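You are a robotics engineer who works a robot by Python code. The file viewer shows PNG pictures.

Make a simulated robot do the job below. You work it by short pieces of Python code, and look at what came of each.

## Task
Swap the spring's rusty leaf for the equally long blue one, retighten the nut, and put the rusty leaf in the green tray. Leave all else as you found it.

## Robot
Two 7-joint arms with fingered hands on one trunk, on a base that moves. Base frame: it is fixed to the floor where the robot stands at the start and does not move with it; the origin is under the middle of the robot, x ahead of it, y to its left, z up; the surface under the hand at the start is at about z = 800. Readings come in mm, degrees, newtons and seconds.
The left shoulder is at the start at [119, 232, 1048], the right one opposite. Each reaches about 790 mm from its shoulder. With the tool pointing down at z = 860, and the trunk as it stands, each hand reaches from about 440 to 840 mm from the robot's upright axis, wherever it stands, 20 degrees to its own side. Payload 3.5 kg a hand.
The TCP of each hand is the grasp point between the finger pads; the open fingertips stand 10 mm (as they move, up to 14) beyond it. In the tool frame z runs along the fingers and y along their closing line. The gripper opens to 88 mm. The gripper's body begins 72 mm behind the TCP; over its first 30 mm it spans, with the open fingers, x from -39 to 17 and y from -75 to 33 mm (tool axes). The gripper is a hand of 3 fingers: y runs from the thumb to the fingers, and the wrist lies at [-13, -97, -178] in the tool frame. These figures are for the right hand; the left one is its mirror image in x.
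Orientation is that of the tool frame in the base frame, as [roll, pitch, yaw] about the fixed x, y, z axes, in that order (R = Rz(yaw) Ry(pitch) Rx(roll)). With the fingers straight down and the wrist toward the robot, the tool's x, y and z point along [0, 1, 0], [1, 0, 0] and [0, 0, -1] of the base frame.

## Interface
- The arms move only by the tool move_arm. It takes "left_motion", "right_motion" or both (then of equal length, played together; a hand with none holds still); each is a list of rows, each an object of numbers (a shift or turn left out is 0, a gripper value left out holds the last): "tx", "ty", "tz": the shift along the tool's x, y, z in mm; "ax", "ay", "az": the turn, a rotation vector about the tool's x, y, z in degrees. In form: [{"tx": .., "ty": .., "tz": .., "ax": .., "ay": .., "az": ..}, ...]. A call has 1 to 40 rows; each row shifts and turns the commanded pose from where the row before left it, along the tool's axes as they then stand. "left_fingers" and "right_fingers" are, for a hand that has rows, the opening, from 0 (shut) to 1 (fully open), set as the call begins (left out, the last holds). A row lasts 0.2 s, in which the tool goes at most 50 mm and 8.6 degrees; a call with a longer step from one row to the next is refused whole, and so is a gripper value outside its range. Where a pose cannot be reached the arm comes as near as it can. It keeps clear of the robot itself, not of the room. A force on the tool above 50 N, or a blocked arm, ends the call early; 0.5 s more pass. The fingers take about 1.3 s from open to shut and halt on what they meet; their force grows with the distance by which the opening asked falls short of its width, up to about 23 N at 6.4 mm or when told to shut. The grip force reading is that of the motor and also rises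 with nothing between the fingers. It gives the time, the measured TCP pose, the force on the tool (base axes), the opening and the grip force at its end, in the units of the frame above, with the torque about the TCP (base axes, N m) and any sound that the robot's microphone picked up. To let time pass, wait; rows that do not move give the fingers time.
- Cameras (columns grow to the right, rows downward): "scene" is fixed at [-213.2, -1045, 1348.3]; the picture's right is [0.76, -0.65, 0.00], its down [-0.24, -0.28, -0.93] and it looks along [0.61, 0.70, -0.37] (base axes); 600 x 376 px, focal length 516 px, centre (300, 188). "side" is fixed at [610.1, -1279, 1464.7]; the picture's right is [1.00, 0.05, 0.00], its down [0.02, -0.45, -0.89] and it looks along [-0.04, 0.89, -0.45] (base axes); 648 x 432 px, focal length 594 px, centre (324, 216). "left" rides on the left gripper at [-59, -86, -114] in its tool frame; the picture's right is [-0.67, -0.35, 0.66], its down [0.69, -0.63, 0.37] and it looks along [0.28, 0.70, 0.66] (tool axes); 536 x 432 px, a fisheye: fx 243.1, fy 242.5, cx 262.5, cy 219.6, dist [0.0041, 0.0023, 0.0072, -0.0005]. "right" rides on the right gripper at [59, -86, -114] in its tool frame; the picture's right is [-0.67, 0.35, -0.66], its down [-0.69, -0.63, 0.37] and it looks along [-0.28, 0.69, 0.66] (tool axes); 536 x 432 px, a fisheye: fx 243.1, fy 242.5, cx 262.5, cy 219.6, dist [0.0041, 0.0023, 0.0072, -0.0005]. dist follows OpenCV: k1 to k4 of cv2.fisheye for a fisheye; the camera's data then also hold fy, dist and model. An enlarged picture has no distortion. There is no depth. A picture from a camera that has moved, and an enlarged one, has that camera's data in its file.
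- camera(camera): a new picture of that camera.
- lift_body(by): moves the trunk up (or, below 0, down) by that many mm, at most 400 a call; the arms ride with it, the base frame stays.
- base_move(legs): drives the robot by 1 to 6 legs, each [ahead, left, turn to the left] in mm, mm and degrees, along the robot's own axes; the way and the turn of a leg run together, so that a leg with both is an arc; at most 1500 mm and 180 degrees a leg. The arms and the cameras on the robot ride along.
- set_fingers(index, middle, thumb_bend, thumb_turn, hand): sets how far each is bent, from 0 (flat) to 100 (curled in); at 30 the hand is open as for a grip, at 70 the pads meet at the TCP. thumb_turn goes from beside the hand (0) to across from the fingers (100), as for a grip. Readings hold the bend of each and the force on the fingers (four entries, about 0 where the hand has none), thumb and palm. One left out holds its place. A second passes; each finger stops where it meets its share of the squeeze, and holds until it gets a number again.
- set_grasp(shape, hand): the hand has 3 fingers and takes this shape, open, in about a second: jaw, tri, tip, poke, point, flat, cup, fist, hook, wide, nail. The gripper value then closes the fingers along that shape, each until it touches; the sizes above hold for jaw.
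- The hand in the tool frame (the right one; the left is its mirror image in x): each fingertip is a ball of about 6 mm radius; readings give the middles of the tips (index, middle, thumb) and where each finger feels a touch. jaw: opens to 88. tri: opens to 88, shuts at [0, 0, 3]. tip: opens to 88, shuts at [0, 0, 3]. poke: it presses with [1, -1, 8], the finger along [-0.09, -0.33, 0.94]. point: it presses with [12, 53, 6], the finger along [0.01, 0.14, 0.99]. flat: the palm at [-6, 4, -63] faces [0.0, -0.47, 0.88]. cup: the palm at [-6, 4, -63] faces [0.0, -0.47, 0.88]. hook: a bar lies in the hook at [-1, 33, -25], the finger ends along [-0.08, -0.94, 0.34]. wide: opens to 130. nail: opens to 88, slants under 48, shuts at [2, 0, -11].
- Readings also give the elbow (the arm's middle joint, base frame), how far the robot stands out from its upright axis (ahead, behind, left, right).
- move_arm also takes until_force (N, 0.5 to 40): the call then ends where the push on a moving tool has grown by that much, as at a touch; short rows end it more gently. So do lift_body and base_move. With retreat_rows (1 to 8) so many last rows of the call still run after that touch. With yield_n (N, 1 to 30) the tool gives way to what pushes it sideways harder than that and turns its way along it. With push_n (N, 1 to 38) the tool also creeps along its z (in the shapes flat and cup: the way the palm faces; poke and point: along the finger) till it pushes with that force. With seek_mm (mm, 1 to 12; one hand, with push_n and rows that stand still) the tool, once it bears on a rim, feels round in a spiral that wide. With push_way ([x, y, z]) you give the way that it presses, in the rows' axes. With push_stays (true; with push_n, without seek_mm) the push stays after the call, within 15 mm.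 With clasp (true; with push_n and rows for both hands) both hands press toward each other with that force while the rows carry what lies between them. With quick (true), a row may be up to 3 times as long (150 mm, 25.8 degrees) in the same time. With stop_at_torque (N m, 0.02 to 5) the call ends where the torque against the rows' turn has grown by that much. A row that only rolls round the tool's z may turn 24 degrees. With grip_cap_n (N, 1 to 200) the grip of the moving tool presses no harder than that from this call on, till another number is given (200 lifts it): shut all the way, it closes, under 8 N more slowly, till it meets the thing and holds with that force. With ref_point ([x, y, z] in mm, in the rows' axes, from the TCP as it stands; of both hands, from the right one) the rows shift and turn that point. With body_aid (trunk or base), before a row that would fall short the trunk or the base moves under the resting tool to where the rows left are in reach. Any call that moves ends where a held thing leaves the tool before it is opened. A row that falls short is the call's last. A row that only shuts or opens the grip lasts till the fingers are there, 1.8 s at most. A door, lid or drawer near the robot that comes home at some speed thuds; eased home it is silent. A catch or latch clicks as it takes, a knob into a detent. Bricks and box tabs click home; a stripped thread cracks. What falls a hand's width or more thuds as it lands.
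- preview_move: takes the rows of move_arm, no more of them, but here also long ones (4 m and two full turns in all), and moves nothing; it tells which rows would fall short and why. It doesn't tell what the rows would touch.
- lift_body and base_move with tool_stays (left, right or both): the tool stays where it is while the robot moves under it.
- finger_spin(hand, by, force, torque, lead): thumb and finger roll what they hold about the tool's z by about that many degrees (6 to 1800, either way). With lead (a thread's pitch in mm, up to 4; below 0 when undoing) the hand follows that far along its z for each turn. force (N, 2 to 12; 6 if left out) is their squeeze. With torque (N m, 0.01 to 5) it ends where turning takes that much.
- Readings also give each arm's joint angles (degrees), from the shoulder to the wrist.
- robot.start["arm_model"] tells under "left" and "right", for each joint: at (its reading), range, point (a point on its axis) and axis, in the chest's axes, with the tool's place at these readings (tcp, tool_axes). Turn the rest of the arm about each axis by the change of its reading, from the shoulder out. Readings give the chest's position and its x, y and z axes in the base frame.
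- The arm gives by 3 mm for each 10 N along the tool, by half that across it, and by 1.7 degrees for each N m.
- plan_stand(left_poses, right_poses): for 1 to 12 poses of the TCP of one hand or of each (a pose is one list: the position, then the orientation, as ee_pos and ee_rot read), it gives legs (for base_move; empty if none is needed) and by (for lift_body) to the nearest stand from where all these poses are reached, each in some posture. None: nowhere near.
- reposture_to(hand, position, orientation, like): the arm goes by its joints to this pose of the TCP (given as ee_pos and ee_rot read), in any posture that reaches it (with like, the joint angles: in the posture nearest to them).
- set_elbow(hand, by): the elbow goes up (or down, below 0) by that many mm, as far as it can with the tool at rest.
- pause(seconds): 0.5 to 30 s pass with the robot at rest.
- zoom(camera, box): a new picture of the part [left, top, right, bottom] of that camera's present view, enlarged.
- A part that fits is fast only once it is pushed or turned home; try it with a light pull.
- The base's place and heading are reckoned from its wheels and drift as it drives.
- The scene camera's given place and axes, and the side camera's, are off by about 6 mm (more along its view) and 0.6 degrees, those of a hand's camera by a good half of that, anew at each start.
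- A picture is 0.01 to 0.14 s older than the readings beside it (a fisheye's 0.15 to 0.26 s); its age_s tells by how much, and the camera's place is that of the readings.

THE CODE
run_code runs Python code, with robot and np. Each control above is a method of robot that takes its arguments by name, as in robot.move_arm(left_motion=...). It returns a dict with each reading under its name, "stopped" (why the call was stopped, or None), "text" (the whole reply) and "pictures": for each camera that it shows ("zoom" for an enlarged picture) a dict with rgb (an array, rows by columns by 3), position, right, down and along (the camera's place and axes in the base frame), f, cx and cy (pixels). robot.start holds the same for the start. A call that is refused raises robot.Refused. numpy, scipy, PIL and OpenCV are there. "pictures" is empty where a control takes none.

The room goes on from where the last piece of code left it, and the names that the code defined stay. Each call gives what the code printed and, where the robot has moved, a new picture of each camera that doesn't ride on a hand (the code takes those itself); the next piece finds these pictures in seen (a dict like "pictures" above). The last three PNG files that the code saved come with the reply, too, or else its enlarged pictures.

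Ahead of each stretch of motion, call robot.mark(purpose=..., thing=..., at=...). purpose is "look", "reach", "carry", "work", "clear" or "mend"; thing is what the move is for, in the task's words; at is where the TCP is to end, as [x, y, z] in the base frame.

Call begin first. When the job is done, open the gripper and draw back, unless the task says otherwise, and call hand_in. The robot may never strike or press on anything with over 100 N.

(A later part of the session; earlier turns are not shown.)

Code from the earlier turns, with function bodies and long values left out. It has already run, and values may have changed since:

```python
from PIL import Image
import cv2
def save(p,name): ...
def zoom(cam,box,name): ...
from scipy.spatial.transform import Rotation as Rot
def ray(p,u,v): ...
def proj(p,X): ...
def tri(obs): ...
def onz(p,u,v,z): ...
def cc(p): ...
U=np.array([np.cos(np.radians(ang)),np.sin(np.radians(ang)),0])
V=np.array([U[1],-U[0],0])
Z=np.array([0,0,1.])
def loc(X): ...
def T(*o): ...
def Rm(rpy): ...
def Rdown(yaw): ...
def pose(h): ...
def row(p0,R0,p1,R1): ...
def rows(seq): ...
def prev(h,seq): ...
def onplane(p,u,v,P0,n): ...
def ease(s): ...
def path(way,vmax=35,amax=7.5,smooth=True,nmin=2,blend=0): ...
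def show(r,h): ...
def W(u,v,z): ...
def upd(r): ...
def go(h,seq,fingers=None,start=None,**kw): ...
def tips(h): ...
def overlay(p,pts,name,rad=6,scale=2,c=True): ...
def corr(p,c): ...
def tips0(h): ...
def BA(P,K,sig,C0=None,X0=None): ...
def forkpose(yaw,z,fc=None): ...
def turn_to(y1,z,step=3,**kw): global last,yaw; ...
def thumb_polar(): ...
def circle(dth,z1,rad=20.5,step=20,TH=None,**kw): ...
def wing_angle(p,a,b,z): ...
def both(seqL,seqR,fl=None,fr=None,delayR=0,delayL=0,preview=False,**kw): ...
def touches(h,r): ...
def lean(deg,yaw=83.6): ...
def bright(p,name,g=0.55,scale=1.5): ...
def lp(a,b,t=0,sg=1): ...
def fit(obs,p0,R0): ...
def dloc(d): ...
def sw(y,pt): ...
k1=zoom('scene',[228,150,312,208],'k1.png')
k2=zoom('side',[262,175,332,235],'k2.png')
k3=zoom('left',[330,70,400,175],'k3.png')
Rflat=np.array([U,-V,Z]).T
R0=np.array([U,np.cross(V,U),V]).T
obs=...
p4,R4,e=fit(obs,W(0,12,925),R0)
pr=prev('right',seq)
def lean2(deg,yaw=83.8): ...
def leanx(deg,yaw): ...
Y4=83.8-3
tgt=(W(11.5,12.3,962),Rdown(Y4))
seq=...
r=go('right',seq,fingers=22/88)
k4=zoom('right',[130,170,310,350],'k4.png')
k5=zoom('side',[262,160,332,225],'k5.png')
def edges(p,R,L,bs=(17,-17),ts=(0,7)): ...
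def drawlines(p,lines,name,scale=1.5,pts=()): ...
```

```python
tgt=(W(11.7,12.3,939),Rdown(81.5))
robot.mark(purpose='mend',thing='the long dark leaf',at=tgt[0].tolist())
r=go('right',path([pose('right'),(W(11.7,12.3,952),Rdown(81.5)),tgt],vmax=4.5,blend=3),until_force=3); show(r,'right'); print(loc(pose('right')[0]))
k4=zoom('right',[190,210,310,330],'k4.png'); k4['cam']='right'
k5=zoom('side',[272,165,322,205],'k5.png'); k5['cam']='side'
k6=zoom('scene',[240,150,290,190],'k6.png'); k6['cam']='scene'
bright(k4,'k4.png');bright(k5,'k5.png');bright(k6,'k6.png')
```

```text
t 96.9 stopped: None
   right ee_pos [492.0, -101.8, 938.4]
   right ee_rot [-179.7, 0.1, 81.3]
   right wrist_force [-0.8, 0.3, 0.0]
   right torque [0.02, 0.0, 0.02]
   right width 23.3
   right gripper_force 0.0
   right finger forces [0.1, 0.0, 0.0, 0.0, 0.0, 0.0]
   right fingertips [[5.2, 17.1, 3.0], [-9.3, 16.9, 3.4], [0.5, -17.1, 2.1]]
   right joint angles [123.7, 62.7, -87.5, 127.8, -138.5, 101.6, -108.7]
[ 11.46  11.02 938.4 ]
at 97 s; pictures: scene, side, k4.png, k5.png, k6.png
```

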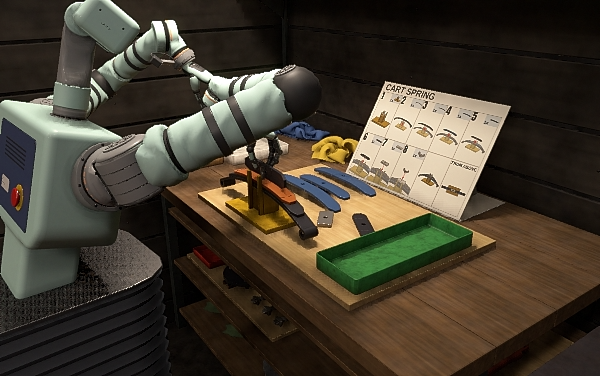

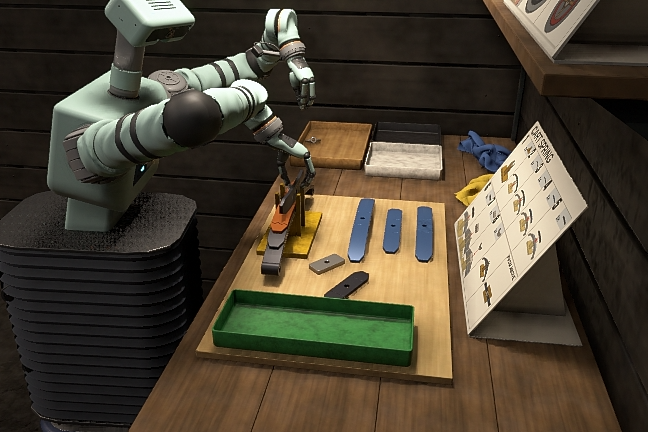

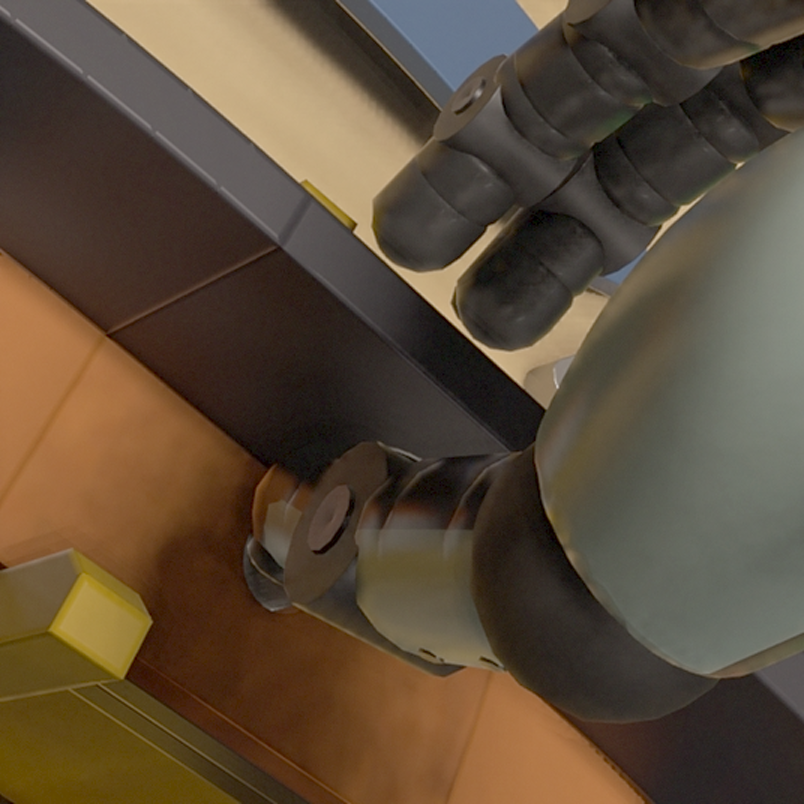

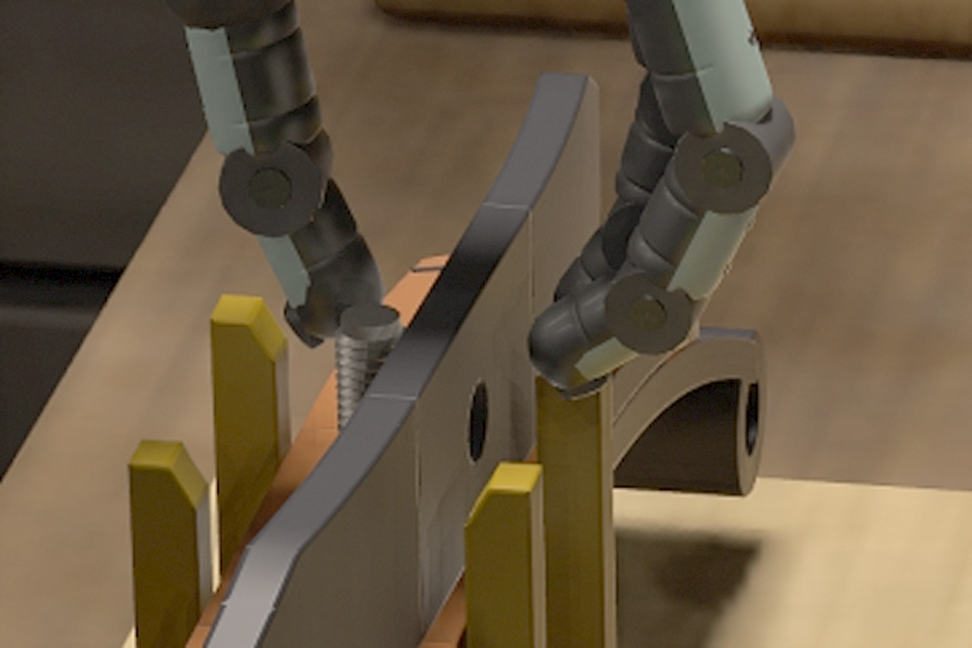

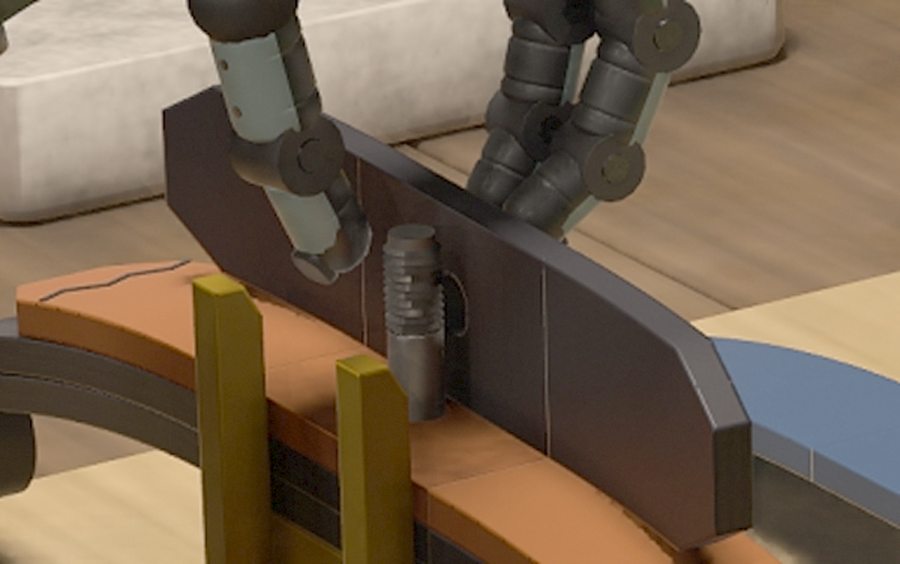

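```python
r=upd(robot.move_arm(right_motion=[{},{},{}],right_fingers=0,grip_cap_n=200)); show(r,'right'); print(touches('right',r))
k5=zoom('side',[272,165,322,205],'k5.png'); k5['cam']='side'; bright(k5,'k5a.png')
if r['right_gripper_force']>5:
    r=upd(robot.move_arm(right_motion=[dict(tz=-t) for t in(1.5,2.5,3,3,2)],until_force=10)); show(r,'right'); print(touches('right',r))
k5=zoom('side',[272,165,322,205],'k5.png'); k5['cam']='side'
k6=zoom('scene',[228,142,302,198],'k6.png'); k6['cam']='scene'
bright(k5,'k5.png');bright(k6,'k6.png')
```

```text
t 101.4 stopped: None
   right ee_pos [492.3, -101.7, 937.9]
   right ee_rot [-179.8, 0.1, 81.3]
   right wrist_force [0.0, -0.8, -0.5]
   right torque [-0.02, -0.02, 0.01]
   right width 1.3
   right gripper_force 23.0
   right finger forces [14.4, 7.6, 0.0, 0.1, 21.4, 0.0]
   right fingertips [[3.5, 5.7, 3.6], [-12.1, 4.9, 3.0], [-0.8, -7.6, 2.2]]
   right joint angles [123.7, 62.7, -87.5, 127.9, -138.6, 101.6, -108.6]
[[15.7, 14.6, 935.2], [-0.5, 13.1, 935.5], [11.9, 7.3, 935.2]]
t 103.6 stopped: None
   right ee_pos [491.7, -100.1, 951.3]
   right ee_rot [-179.8, 0.0, 81.3]
   right wrist_force [0.8, -0.2, -3.0]
   right torque [0.03, -0.05, 0.03]
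   right width 0.3
   right gripper_force 22.7
   right finger forces [14.3, 8.2, 0.0, 0.0, 21.7, 0.0]
   right fingertips [[4.1, 5.7, 2.1], [-12.1, 4.9, 3.0], [-2.3, -8.1, 2.1]]
   right joint angles [125.1, 63.3, -86.8, 127.4, -136.9, 102.1, -110.1]
[[17.3, 13.1, 947.6], [1.0, 12.2, 947.8], [11.7, 5.4, 949.6]]
at 104 s; pictures: scene, side, k5a.png, k5.png, k6.png
```

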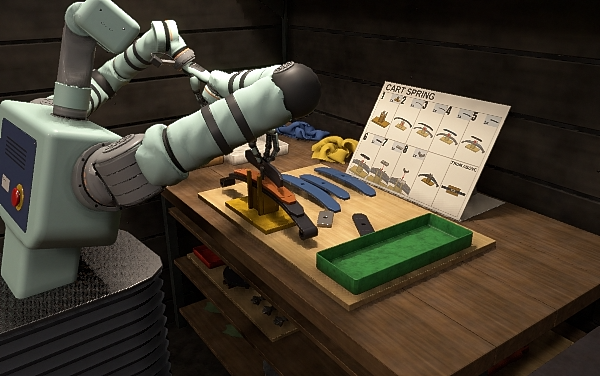

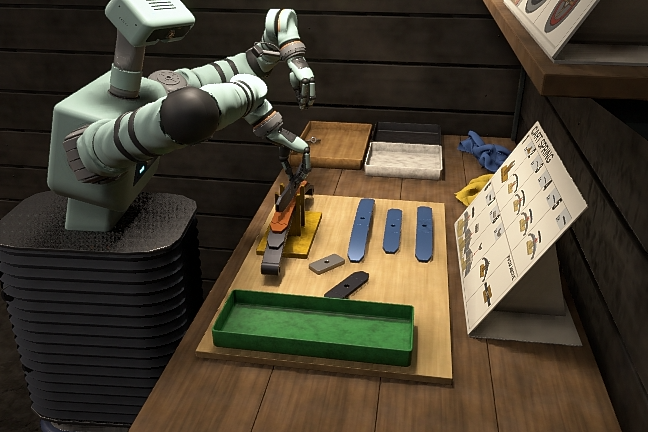

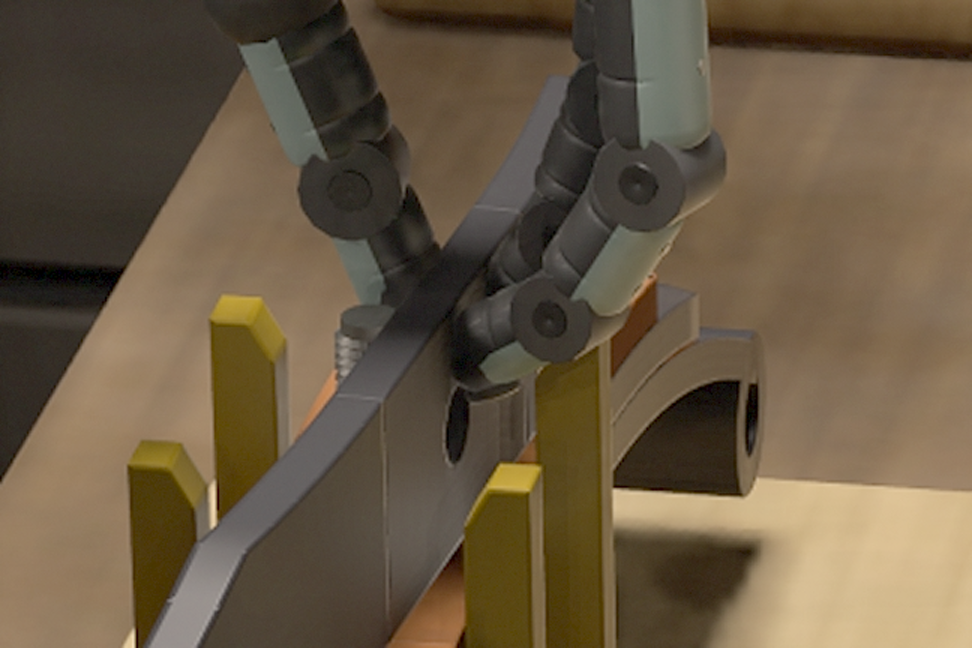

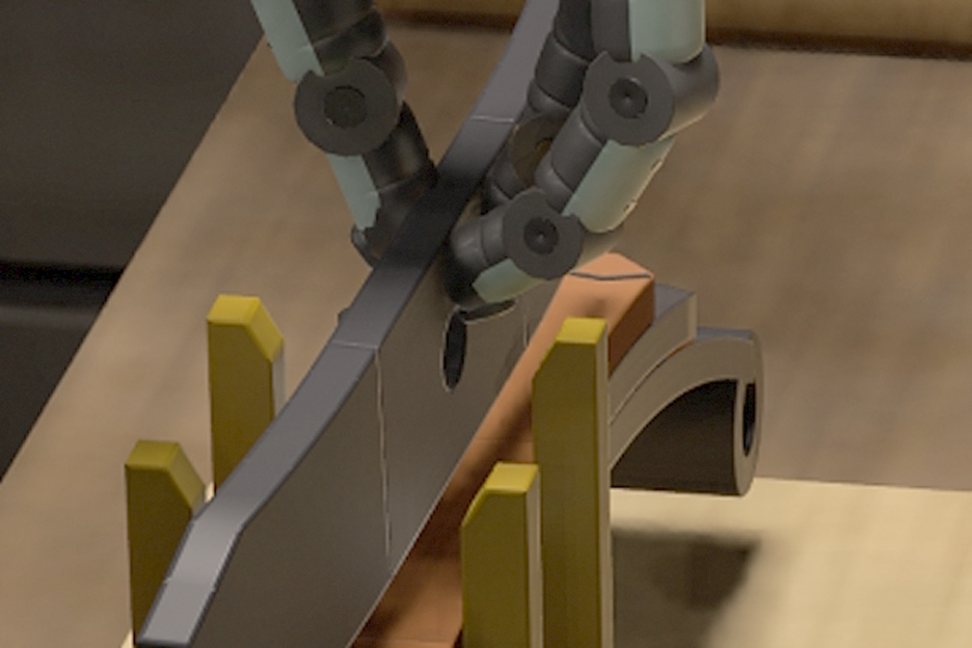

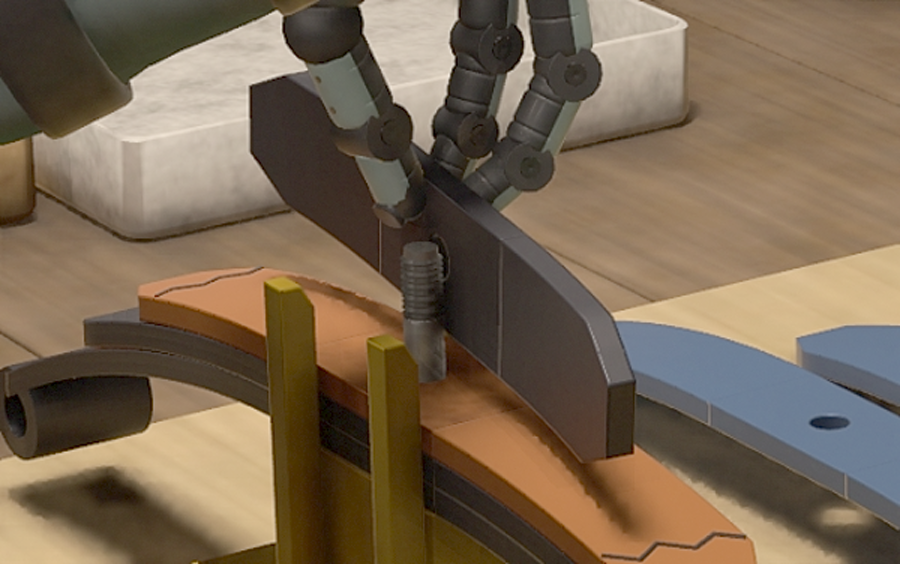

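```python
R4d=leanx(-30,55)
p0,R0h=pose('right')
tgt=(W(-174,257,858),R4d)
seq=path([(p0,R0h),(p0+[0,0,36],R0h),(W(0,70,985),Rdown(78)),(W(-160,240,900),leanx(-10,57)),tgt],vmax=20,amax=5,blend=15)
pr=prev('right',seq); print(len(seq),pr['text'])
robot.mark(purpose='mend',thing='the long dark leaf',at=W(-174,257,842).tolist())
if 'every row' in pr['text']:
    r=go('right',seq); show(r,'right'); print(loc(pose('right')[0]),r['text'][-100:])
    k5=zoom('side',[335,225,445,315],'k5.png'); k5['cam']='side'
    k6=zoom('scene',[335,160,445,240],'k6.png'); k6['cam']='scene'
    bright(k5,'k5.png');bright(k6,'k6.png')
```

```text
25 every row is in reach
right fingertips at the last pose, as now bent (base frame): [[724.0, -314.0, 858.0], [715.0, -327.0, 858.0], [711.0, -311.0, 852.0]]
t 111.5 stopped: None
   right ee_pos [716.8, -314.0, 859.3]
   right ee_rot [150.2, -0.1, 55.2]
   right wrist_force [-0.4, 0.0, -2.7]
   right torque [0.04, -0.03, -0.01]
   right width 0.2
   right gripper_force 23.4
   right finger forces [13.0, 8.6, 0.1, 0.1, 23.0, 0.1]
   right fingertips [[3.9, 3.8, 3.2], [-12.1, 4.9, 3.0], [-2.2, -8.7, 2.4]]
   right joint angles [121.4, 56.4, -127.6, 91.6, -164.9, 78.0, -77.4]
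[-175.13  257.49  859.3 ] 1.0, -0.5, 1036.4]
chest axes: [[0.957, 0.0, -0.2901], [0.0, 1.0, 0.0002], [0.2901, -0.0002, 0.957]]
at 112 s; pictures: scene, side, k5.png, k6.png
```

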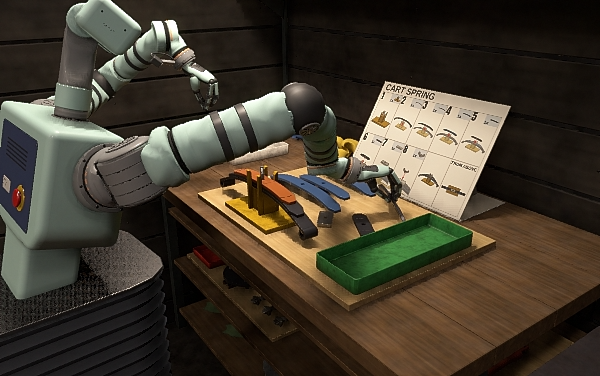

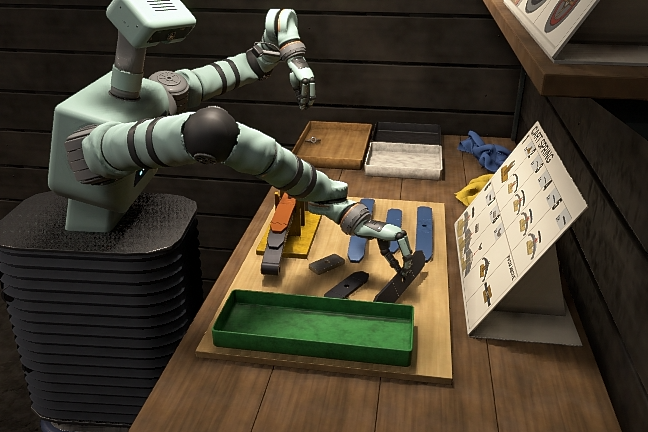

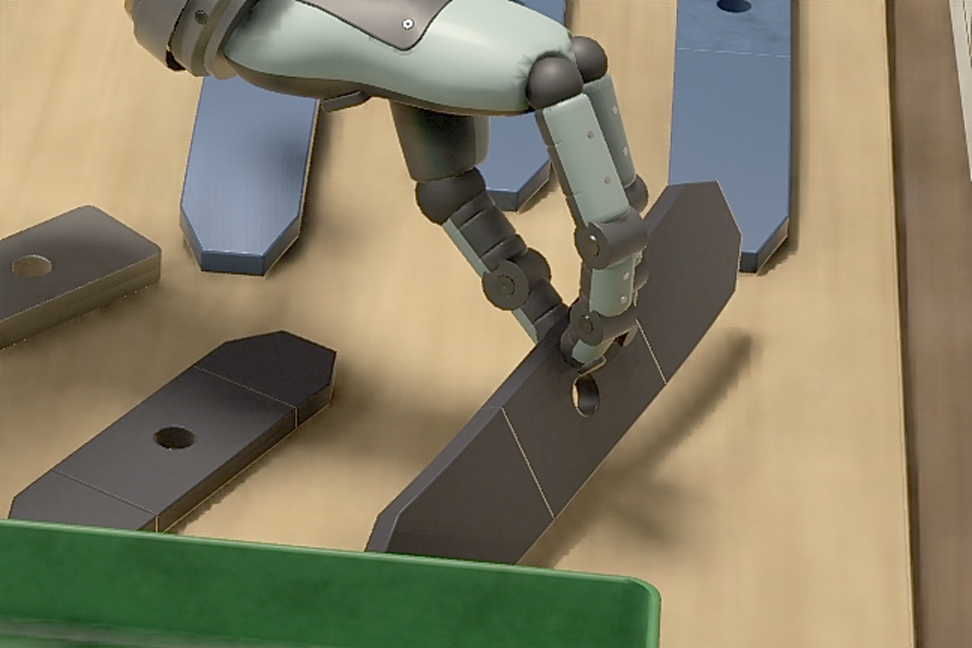

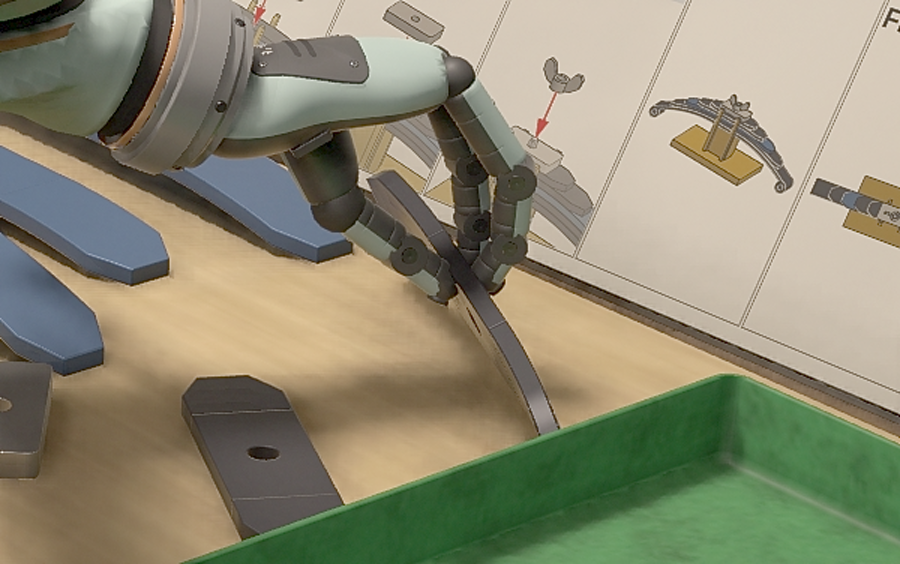

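```python
Rg=Rot.from_rotvec(np.radians(-30)*Rdown(55)[:,0]).as_matrix()@np.array([Rdown(55)[:,0],Z,Rdown(55)[:,1]]).T
obs=[(k5,1.5,lp(-32,17),(503,408)),(k5,1.5,lp(-32,-17),(554,517)),(k5,1.5,lp(32,-17),(667,383)),(k5,1.5,lp(0,0),(585,395)),(k5,1.5,lp(96,9),(718,181)),(k5,1.5,lp(96,-9),(742,237)),
(k6,1.5,lp(-32,17),(505,322)),(k6,1.5,lp(-32,17,7),(489,328)),(k6,1.5,lp(0,0,7),(474,319)),(k6,1.5,lp(32,17,7),(428,237))]
p4,R4,e=fit(obs,W(-183,262,845),Rg); print(loc(p4),e,[dloc(R4[:,i]) for i in range(3)])
print([loc(p4+R4@lp(a,b,7)) for a,b in[(-96,-9),(-83,-17),(0,-17),(83,-17),(96,-9)]])
```

```text
[-191.49  257.3   844.79] [0.64 0.24 0.25 0.5  0.15 0.27 0.9  0.76 0.6  0.55] [array([0.9 , 0.42, 0.11]), array([ 0.1 , -0.43,  0.9 ]), array([-0.43,  0.8 ,  0.43])]
[array([-271.74,  210.94,  821.15]), array([-262.12,  221.39,  816.22]), array([-190.15,  259.06,  826.54]), array([-115.07,  290.94,  833.74]), array([-102.11,  291.18,  841.37])]
at 112 s; pictures: none, as the robot has not moved
```

```python
p0,R0h=pose('right')
R1=leanx(-36,50)
tgt=(p0+5*U-4*V-12.5*Z,R1)
seq=path([(p0,R0h),tgt],vmax=2.5,amax=1.6)
pr=prev('right',seq); print(len(seq),pr['text'])
if 'every row' in pr['text']:
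    r=go('right',seq,until_force=4); show(r,'right'); print(loc(pose('right')[0]),[loc(t) for t in tips('right')])
    k5=zoom('side',[335,225,445,315],'k5.png'); k5['cam']='side'
    k6=zoom('scene',[335,160,445,240],'k6.png'); k6['cam']='scene'
    bright(k5,'k5.png');bright(k6,'k6.png')
```

```text
9 every row is in reach
right fingertips at the last pose, as now bent (base frame): [[720.0, -308.0, 845.0], [710.0, -321.0, 846.0], [708.0, -306.0, 838.0]]
t 116.0 stopped: None
   right ee_pos [712.6, -307.7, 845.7]
   right ee_rot [144.0, -0.2, 49.9]
   right wrist_force [-0.9, -0.2, 0.3]
   right torque [-0.03, -0.01, 0.02]
   right width 0.2
   right gripper_force 23.2
   right finger forces [12.2, 11.4, 0.1, 0.0, 23.5, 0.0]
   right fingertips [[3.9, 3.8, 3.2], [-12.1, 4.9, 3.0], [-3.0, -8.7, 1.8]]
   right joint angles [122.9, 46.5, -136.5, 89.4, -165.1, 85.9, -68.3]
[-169.32  252.63  845.7 ] [array([-168.85,  258.92,  845.36]), array([-182.56,  250.64,  846.11]), array([-168.46,  246.01,  839.12])]
at 116 s; pictures: scene, side, k5.png, k6.png
```

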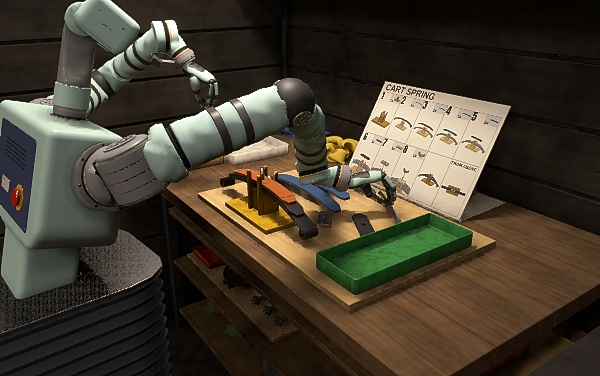

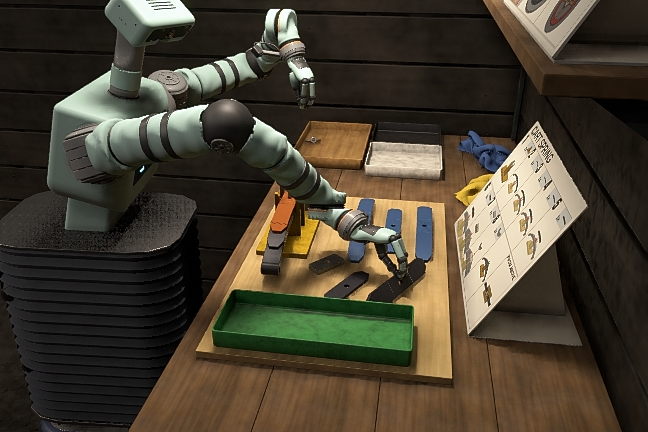

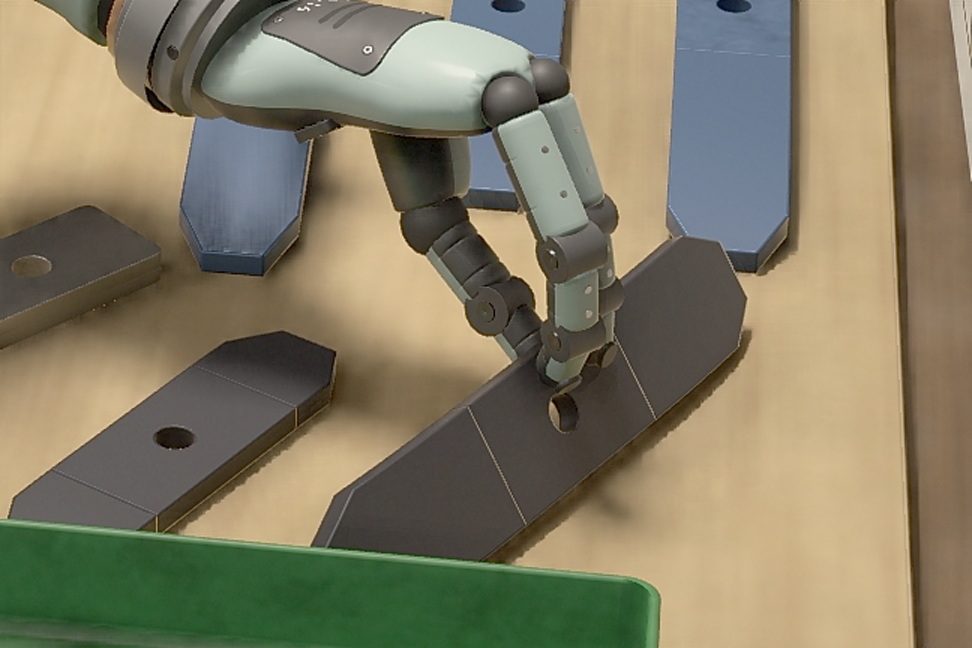

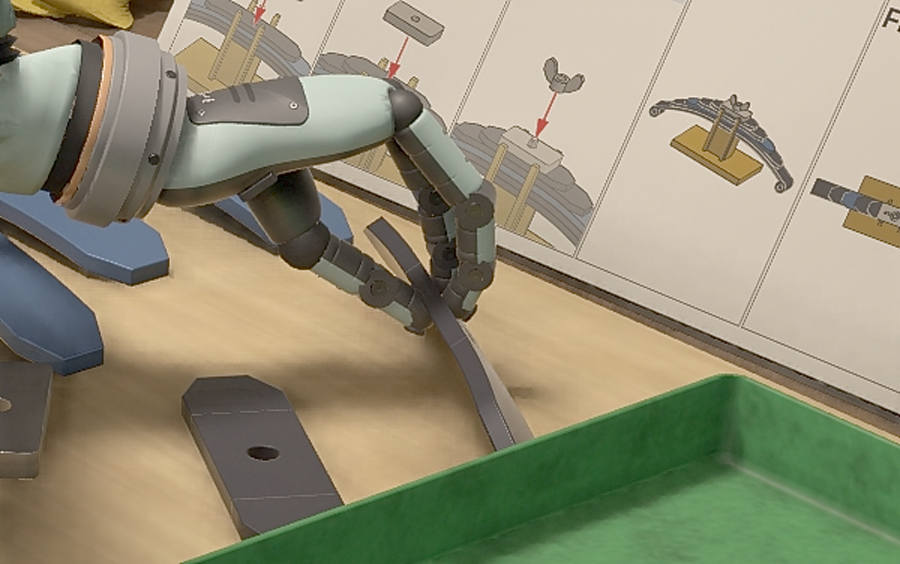

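```python
p0,R0h=pose('right'); yh=R0h[:,1].copy(); yh[2]=0; yh/=np.linalg.norm(yh)
seq=[(p0-yh*d+Z*h,R0h) for d,h in[(0,0),(1,0),(3,0.5),(6,1),(10,1.5),(14,2.5),(18,4.5),(22,9),(25,16)]]
robot.mark(purpose='clear',thing='the long dark leaf',at=seq[-1][0].tolist())
r=go('right',seq,fingers=20/88); print(r['stopped'],r['right_finger forces'],r['right_wrist_force'],'heard' in r['text'])
k5=zoom('side',[335,225,445,315],'k5.png'); k5['cam']='side'
k6=zoom('scene',[335,160,445,240],'k6.png'); k6['cam']='scene'
bright(k5,'k5.png');bright(k6,'k6.png')
```

```text
None [0.0, 0.1, 0.1, 0.1, 0.0, 0.0] [0.0, 0.9, 0.6] False
at 120 s; pictures: scene, side, k5.png, k6.png
```

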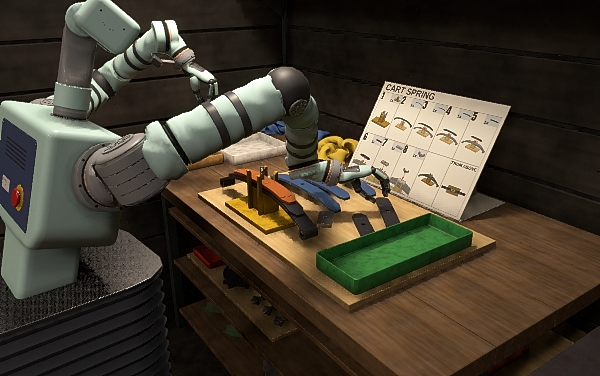

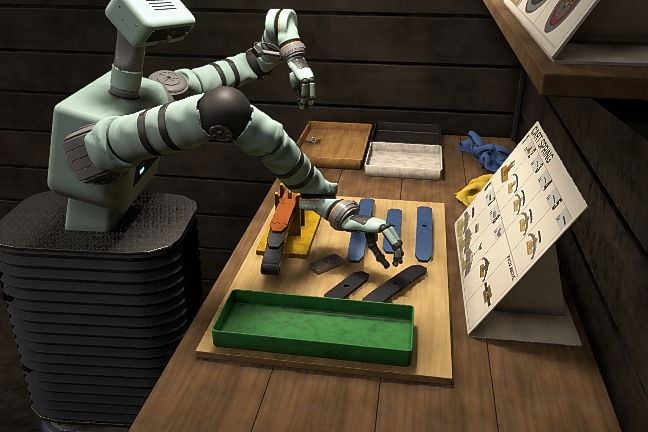

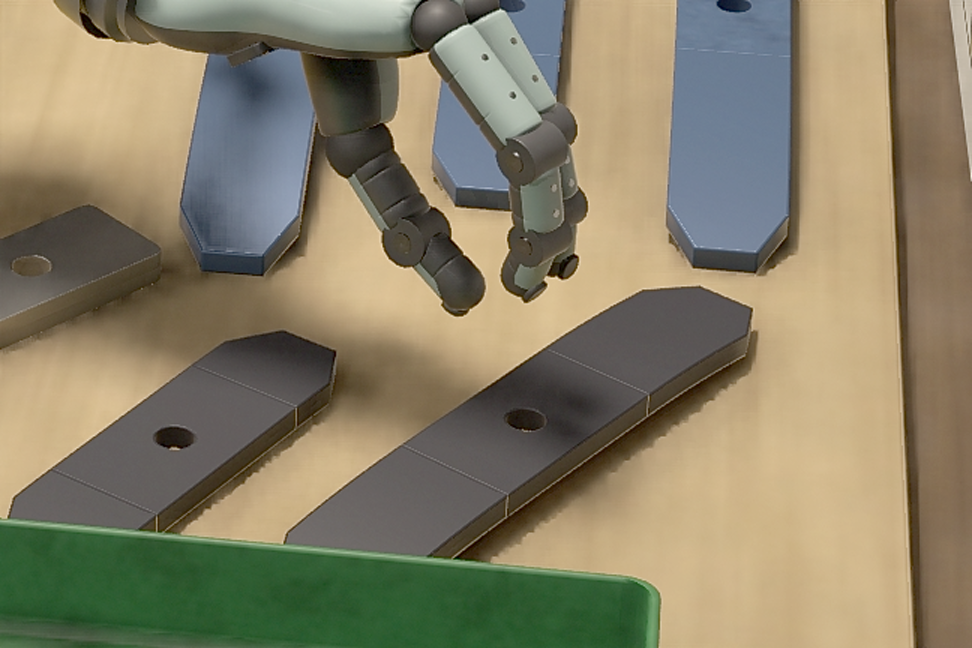

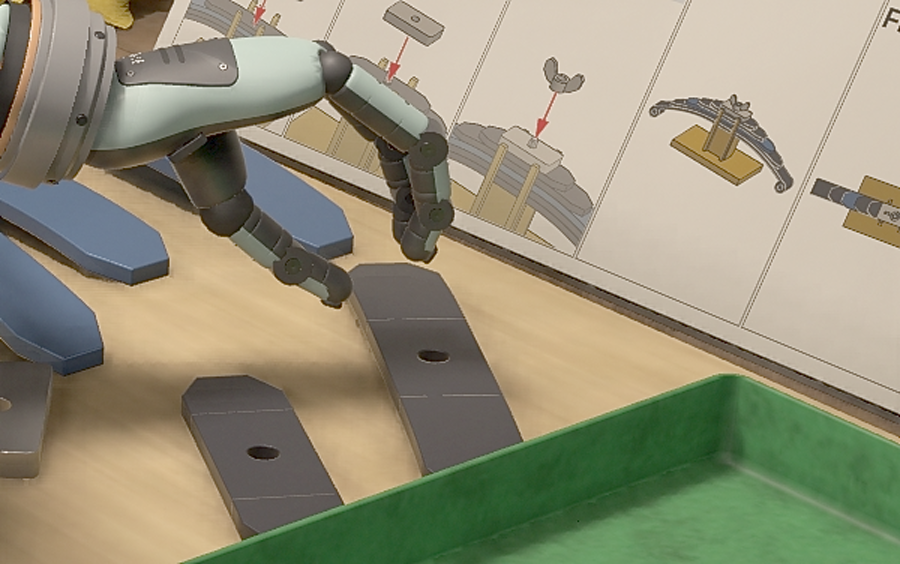

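```python
obs=[(k5,1.5,lp(32,17),(549,350)),(k5,1.5,lp(32,-17),(649,394)),(k5,1.5,lp(-32,17),(404,446)),(k5,1.5,lp(-32,-17),(508,495)),(k5,1.5,lp(0,0),(524,419)),(k5,1.5,lp(96,9),(700,286)),(k5,1.5,lp(96,-9),(752,308)),
(k6,1.5,lp(32,17),(369,320)),(k6,1.5,lp(32,-17),(466,318)),(k6,1.5,lp(-32,17),(400,396)),(k6,1.5,lp(-32,-17),(499,394)),(k6,1.5,lp(0,0),(433,356))]
p4,R4,e=fit(obs,W(-180,240,828),Rflat); print(loc(p4),e,[dloc(R4[:,i]) for i in range(3)])
RG=leanx(-1.5,83.8)
p0,R0h=pose('right')
tgt=(W(-0.5,0,945),RG)
seq=path([(p0,R0h),(p0+[0,0,60],leanx(-18,56)),(W(-50,70,975),leanx(-3,78)),(W(-3,4,972),RG),tgt],vmax=28,amax=6,blend=18)
pr=prev('right',seq); print(len(seq),pr['text'])
robot.mark(purpose='reach',thing='the rusty leaf',at=W(-0.5,0,907).tolist())
if 'every row' in pr['text']:
    r=go('right',seq,fingers=50/88); show(r,'right'); print(loc(pose('right')[0]))
    k4=zoom('right',[165,215,305,355],'k4.png'); k4['cam']='right'
    k5=zoom('side',[262,160,322,205],'k5.png'); k5['cam']='side'
    k6=zoom('scene',[235,145,291,195],'k6.png'); k6['cam']='scene'
    pts=tips('right')+[np.array([479.6,-112,939.6])]
    overlay(k5,pts,'o1.png',scale=1.5); overlay(k6,pts,'o2.png',scale=1.5); overlay(k4,pts,'o3.png',scale=1.5)
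```

```text
[-179.87  242.09  827.68] [0.91 0.1  0.35 0.39 0.82 0.18 0.62 0.21 0.59 0.32 0.75 0.16] [array([ 0.84,  0.55, -0.  ]), array([ 0.55, -0.84, -0.  ]), array([ 0., -0.,  1.])]
18 every row is in reach
right fingertips at the last pose, as now bent (base frame): [[495.0, -109.0, 941.0], [494.0, -124.0, 941.0], [463.0, -110.0, 940.0]]
t 125.8 stopped: None
   right ee_pos [480.1, -112.7, 942.9]
   right ee_rot [178.4, 0.1, 83.8]
   right wrist_force [-0.3, 0.7, -0.5]
   right torque [-0.01, 0.02, 0.02]
   right width 49.2
   right gripper_force 0.0
   right finger forces [0.0, 0.0, 0.0, 0.0, 0.0, 0.1]
   right fingertips [[5.5, 31.7, 3.1], [-9.9, 29.7, 3.3], [-1.1, -32.5, 2.7]]
   right joint angles [149.1, 63.0, -115.5, 132.4, -125.8, 77.3, -94.6]
[ -0.66   0.37 942.9 ]
at 126 s; pictures: scene, side, o1.png, o2.png, o3.png
```

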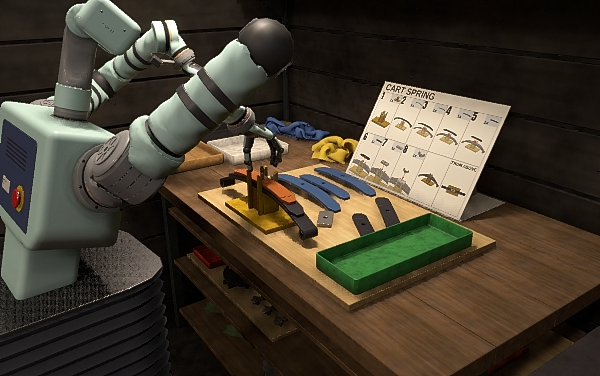

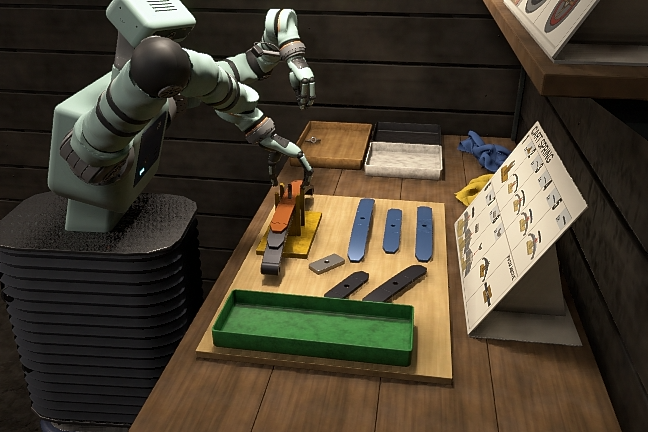

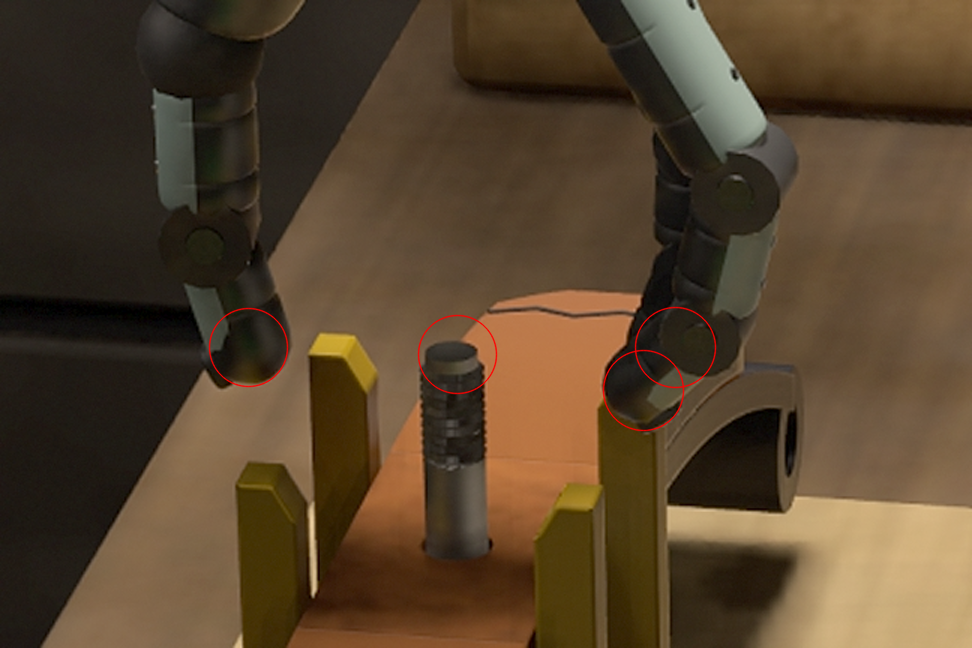

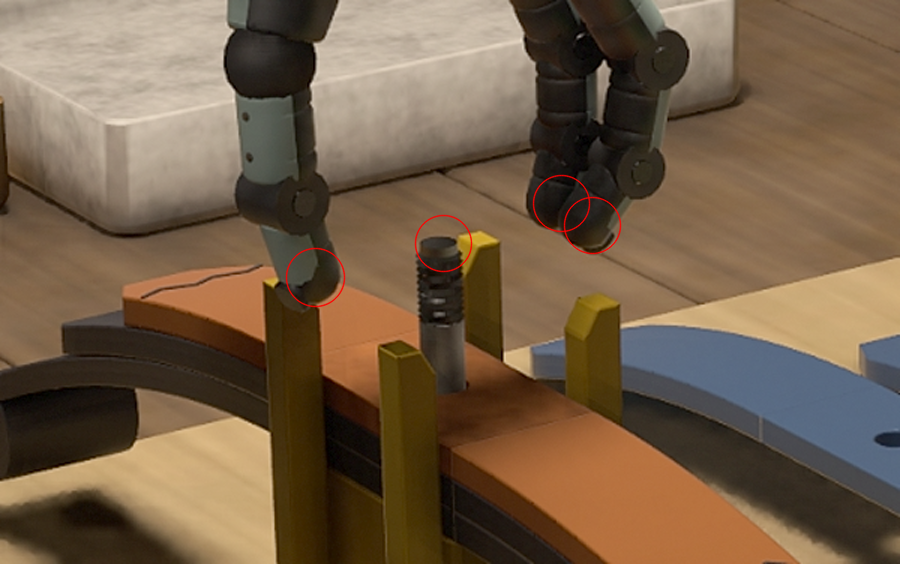

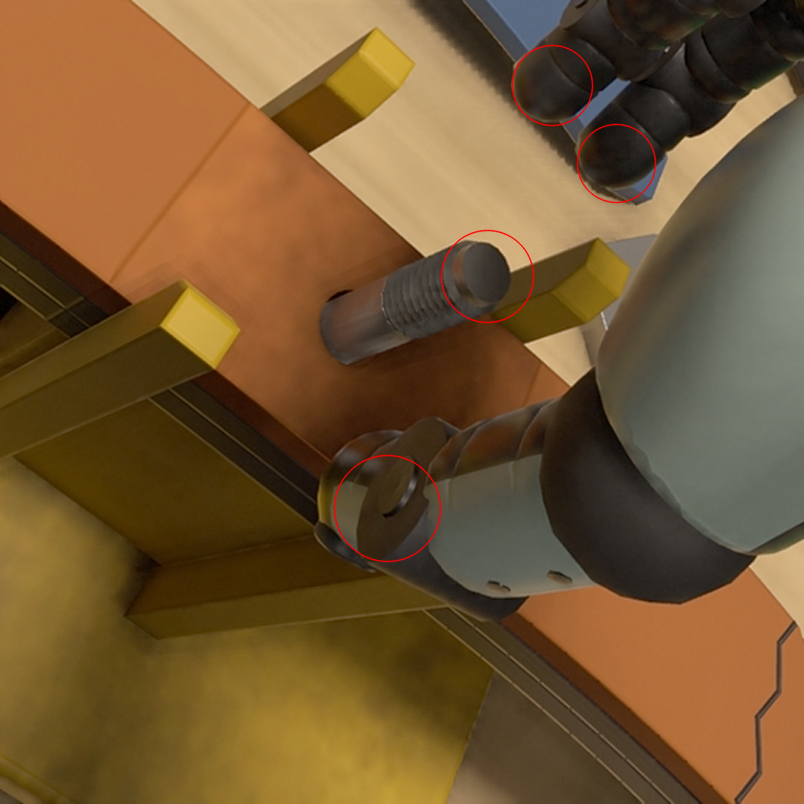

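```python
B=np.array([478.8,-111.9,0])
def settle(h,tgt,tol=0.7,n=2,**kw):
    for i in range(n):
        e=tgt[0]-pose(h)[0]
        if np.linalg.norm(e)<=tol: break
        r=go(h,[tgt],**kw)
        if r['stopped']: print(r['stopped']); break
    return pose(h)[0]-tgt[0]
tgt=(W(0,0,906.5),RG)
r=go('right',path([pose('right'),(W(0,0,932),RG),(W(0,0,912),RG)],vmax=6,blend=4),until_force=4); print(r['stopped'],loc(pose('right')[0]),r['right_ee_rot'])
if not r['stopped']:
    r=go('right',path([pose('right'),tgt],vmax=3),until_force=4); show(r,'right'); print(loc(pose('right')[0]))
k4=zoom('right',[185,225,295,335],'k4.png'); k4['cam']='right'
k5=zoom('side',[265,175,322,213],'k5.png'); k5['cam']='side'
k6=zoom('scene',[238,160,290,196],'k6.png'); k6['cam']='scene'
pts=tips('right'); print([loc(t) for t in pts])
overlay(k5,pts,'o1.png',scale=1.5); overlay(k6,pts,'o2.png',scale=1.5); overlay(k4,pts,'o3.png',scale=1.5)
```

```text
None [  1.14  -0.63 912.2 ] [178.6, 0.1, 83.9]
t 132.0 stopped: None
   right ee_pos [477.2, -112.2, 907.6]
   right ee_rot [178.4, 0.1, 83.9]
   right wrist_force [0.5, 0.2, 0.6]
   right torque [0.0, 0.01, 0.0]
   right width 49.2
   right gripper_force 0.0
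   right finger forces [0.0, 0.1, 0.1, 0.0, 0.1, 0.0]
   right fingertips [[5.5, 31.7, 3.1], [-9.9, 29.7, 3.3], [-1.1, -32.5, 2.7]]
   right joint angles [144.5, 60.6, -117.0, 134.2, -132.8, 76.8, -88.1]
[ -0.47  -1.56 907.6 ]
[array([  5.09,  30.2 , 905.38]), array([-10.31,  28.24, 905.15]), array([ -1.65, -33.97, 904.  ])]
at 133 s; pictures: scene, side, o1.png, o2.png, o3.png
```

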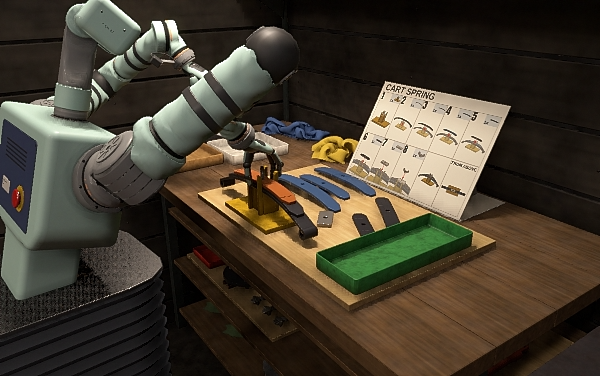

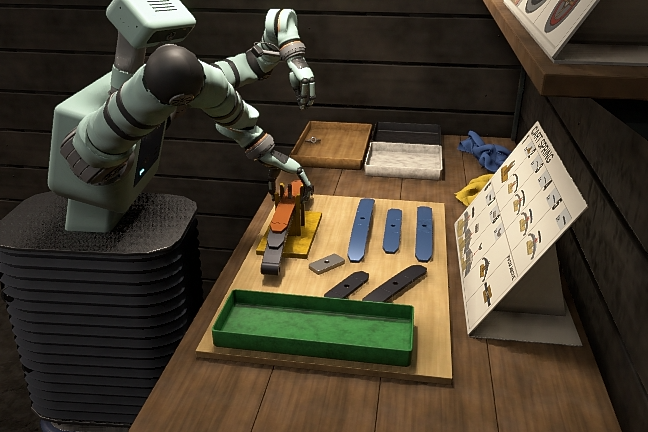

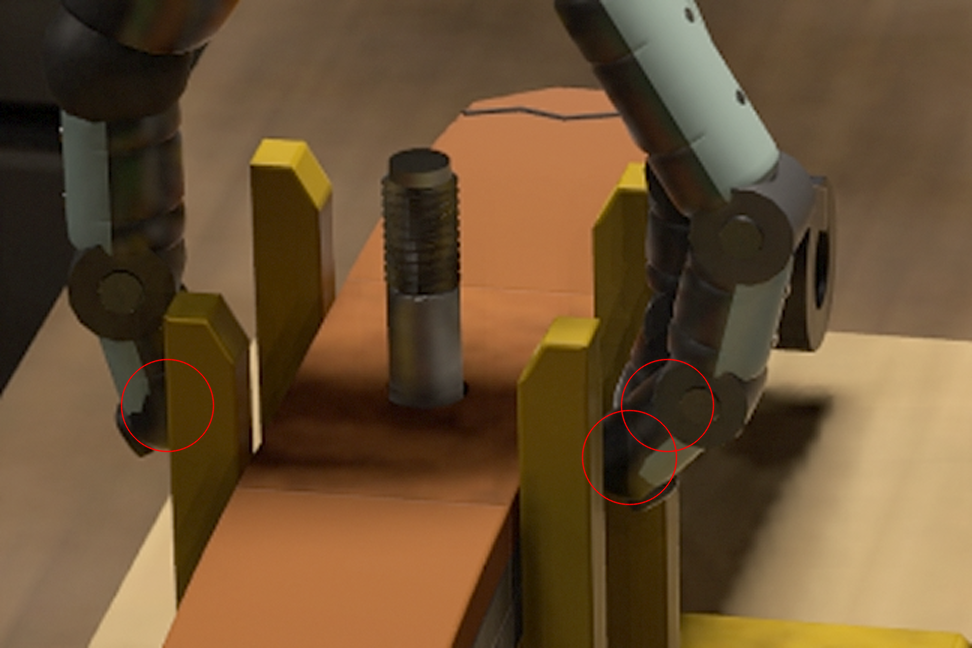

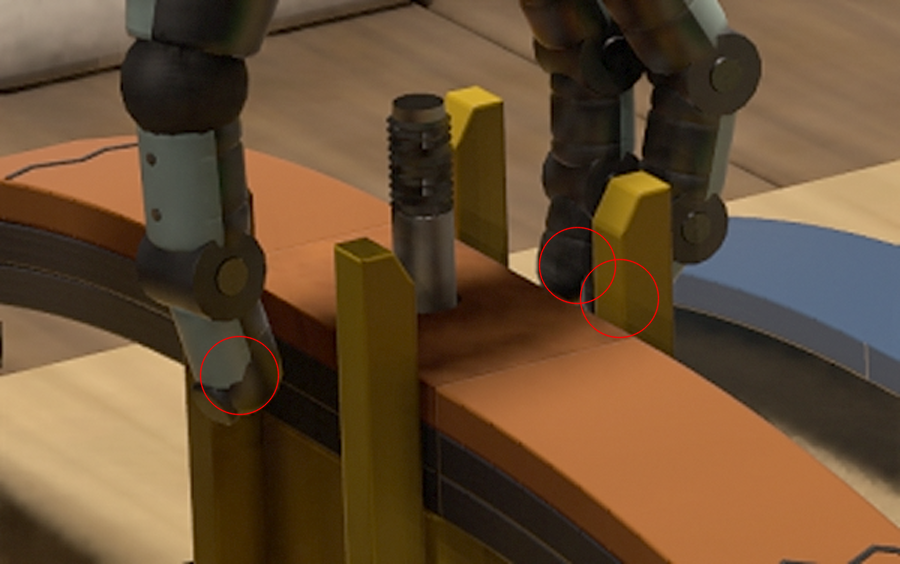

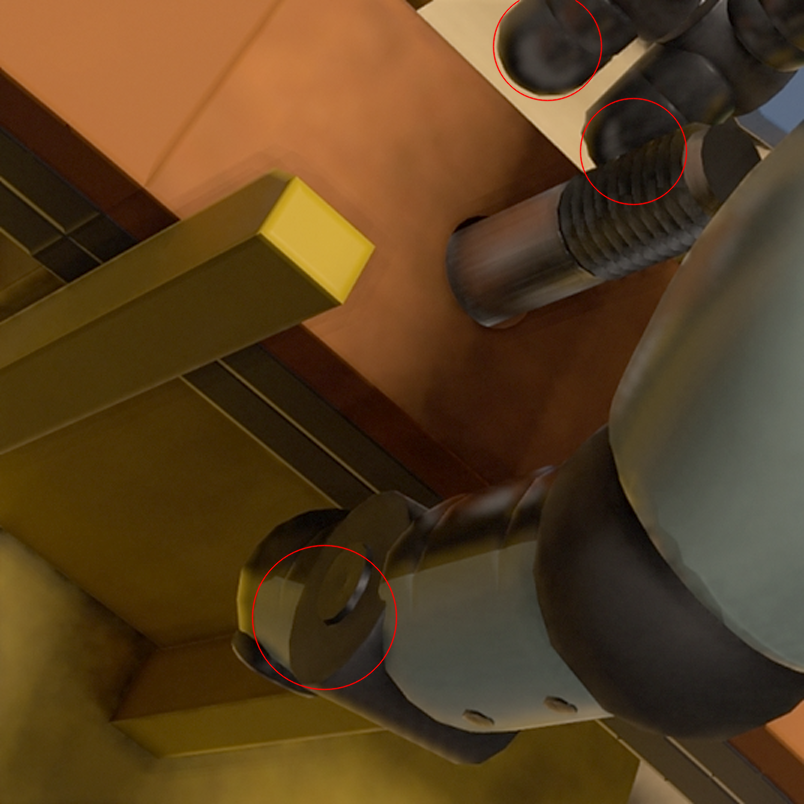

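```python
tgt=(W(0,0,906.2),leanx(-1.0,83.8))
r=go('right',[tgt]); print(loc(pose('right')[0]),r['right_ee_rot'])
r=upd(robot.move_arm(right_motion=[{},{},{}],right_fingers=0)); show(r,'right'); print(loc(pose('right')[0]),touches('right',r))
RUSTGRIP=pose('right')
k4=zoom('right',[185,225,295,335],'k4.png'); k4['cam']='right'; r_rustgrip=k4
k6=zoom('scene',[238,160,290,196],'k6.png'); k6['cam']='scene'
bright(k4,'k4.png');bright(k6,'k6.png')
```

```text
[  0.43   2.07 904.9 ] [179.1, -0.2, 83.3]
t 137.1 stopped: None
   right ee_pos [480.4, -111.7, 905.0]
   right ee_rot [178.9, -0.4, 83.4]
   right wrist_force [-0.1, -0.7, 0.0]
   right torque [0.01, 0.01, 0.01]
   right width 26.9
   right gripper_force 23.0
   right finger forces [13.5, 7.8, 0.0, 0.1, 22.3, 0.0]
   right fingertips [[4.8, 19.7, 3.2], [-9.2, 20.6, 3.5], [-0.4, -20.6, 1.2]]
   right joint angles [144.0, 60.5, -116.8, 133.5, -132.2, 76.5, -88.2]
[  0.37   1.57 905.  ] [[5.9, 19.0, 902.9], [-8.8, 18.5, 902.4], [0.0, -17.2, 901.1]]
at 138 s; pictures: scene, side, k4.png, k6.png
```

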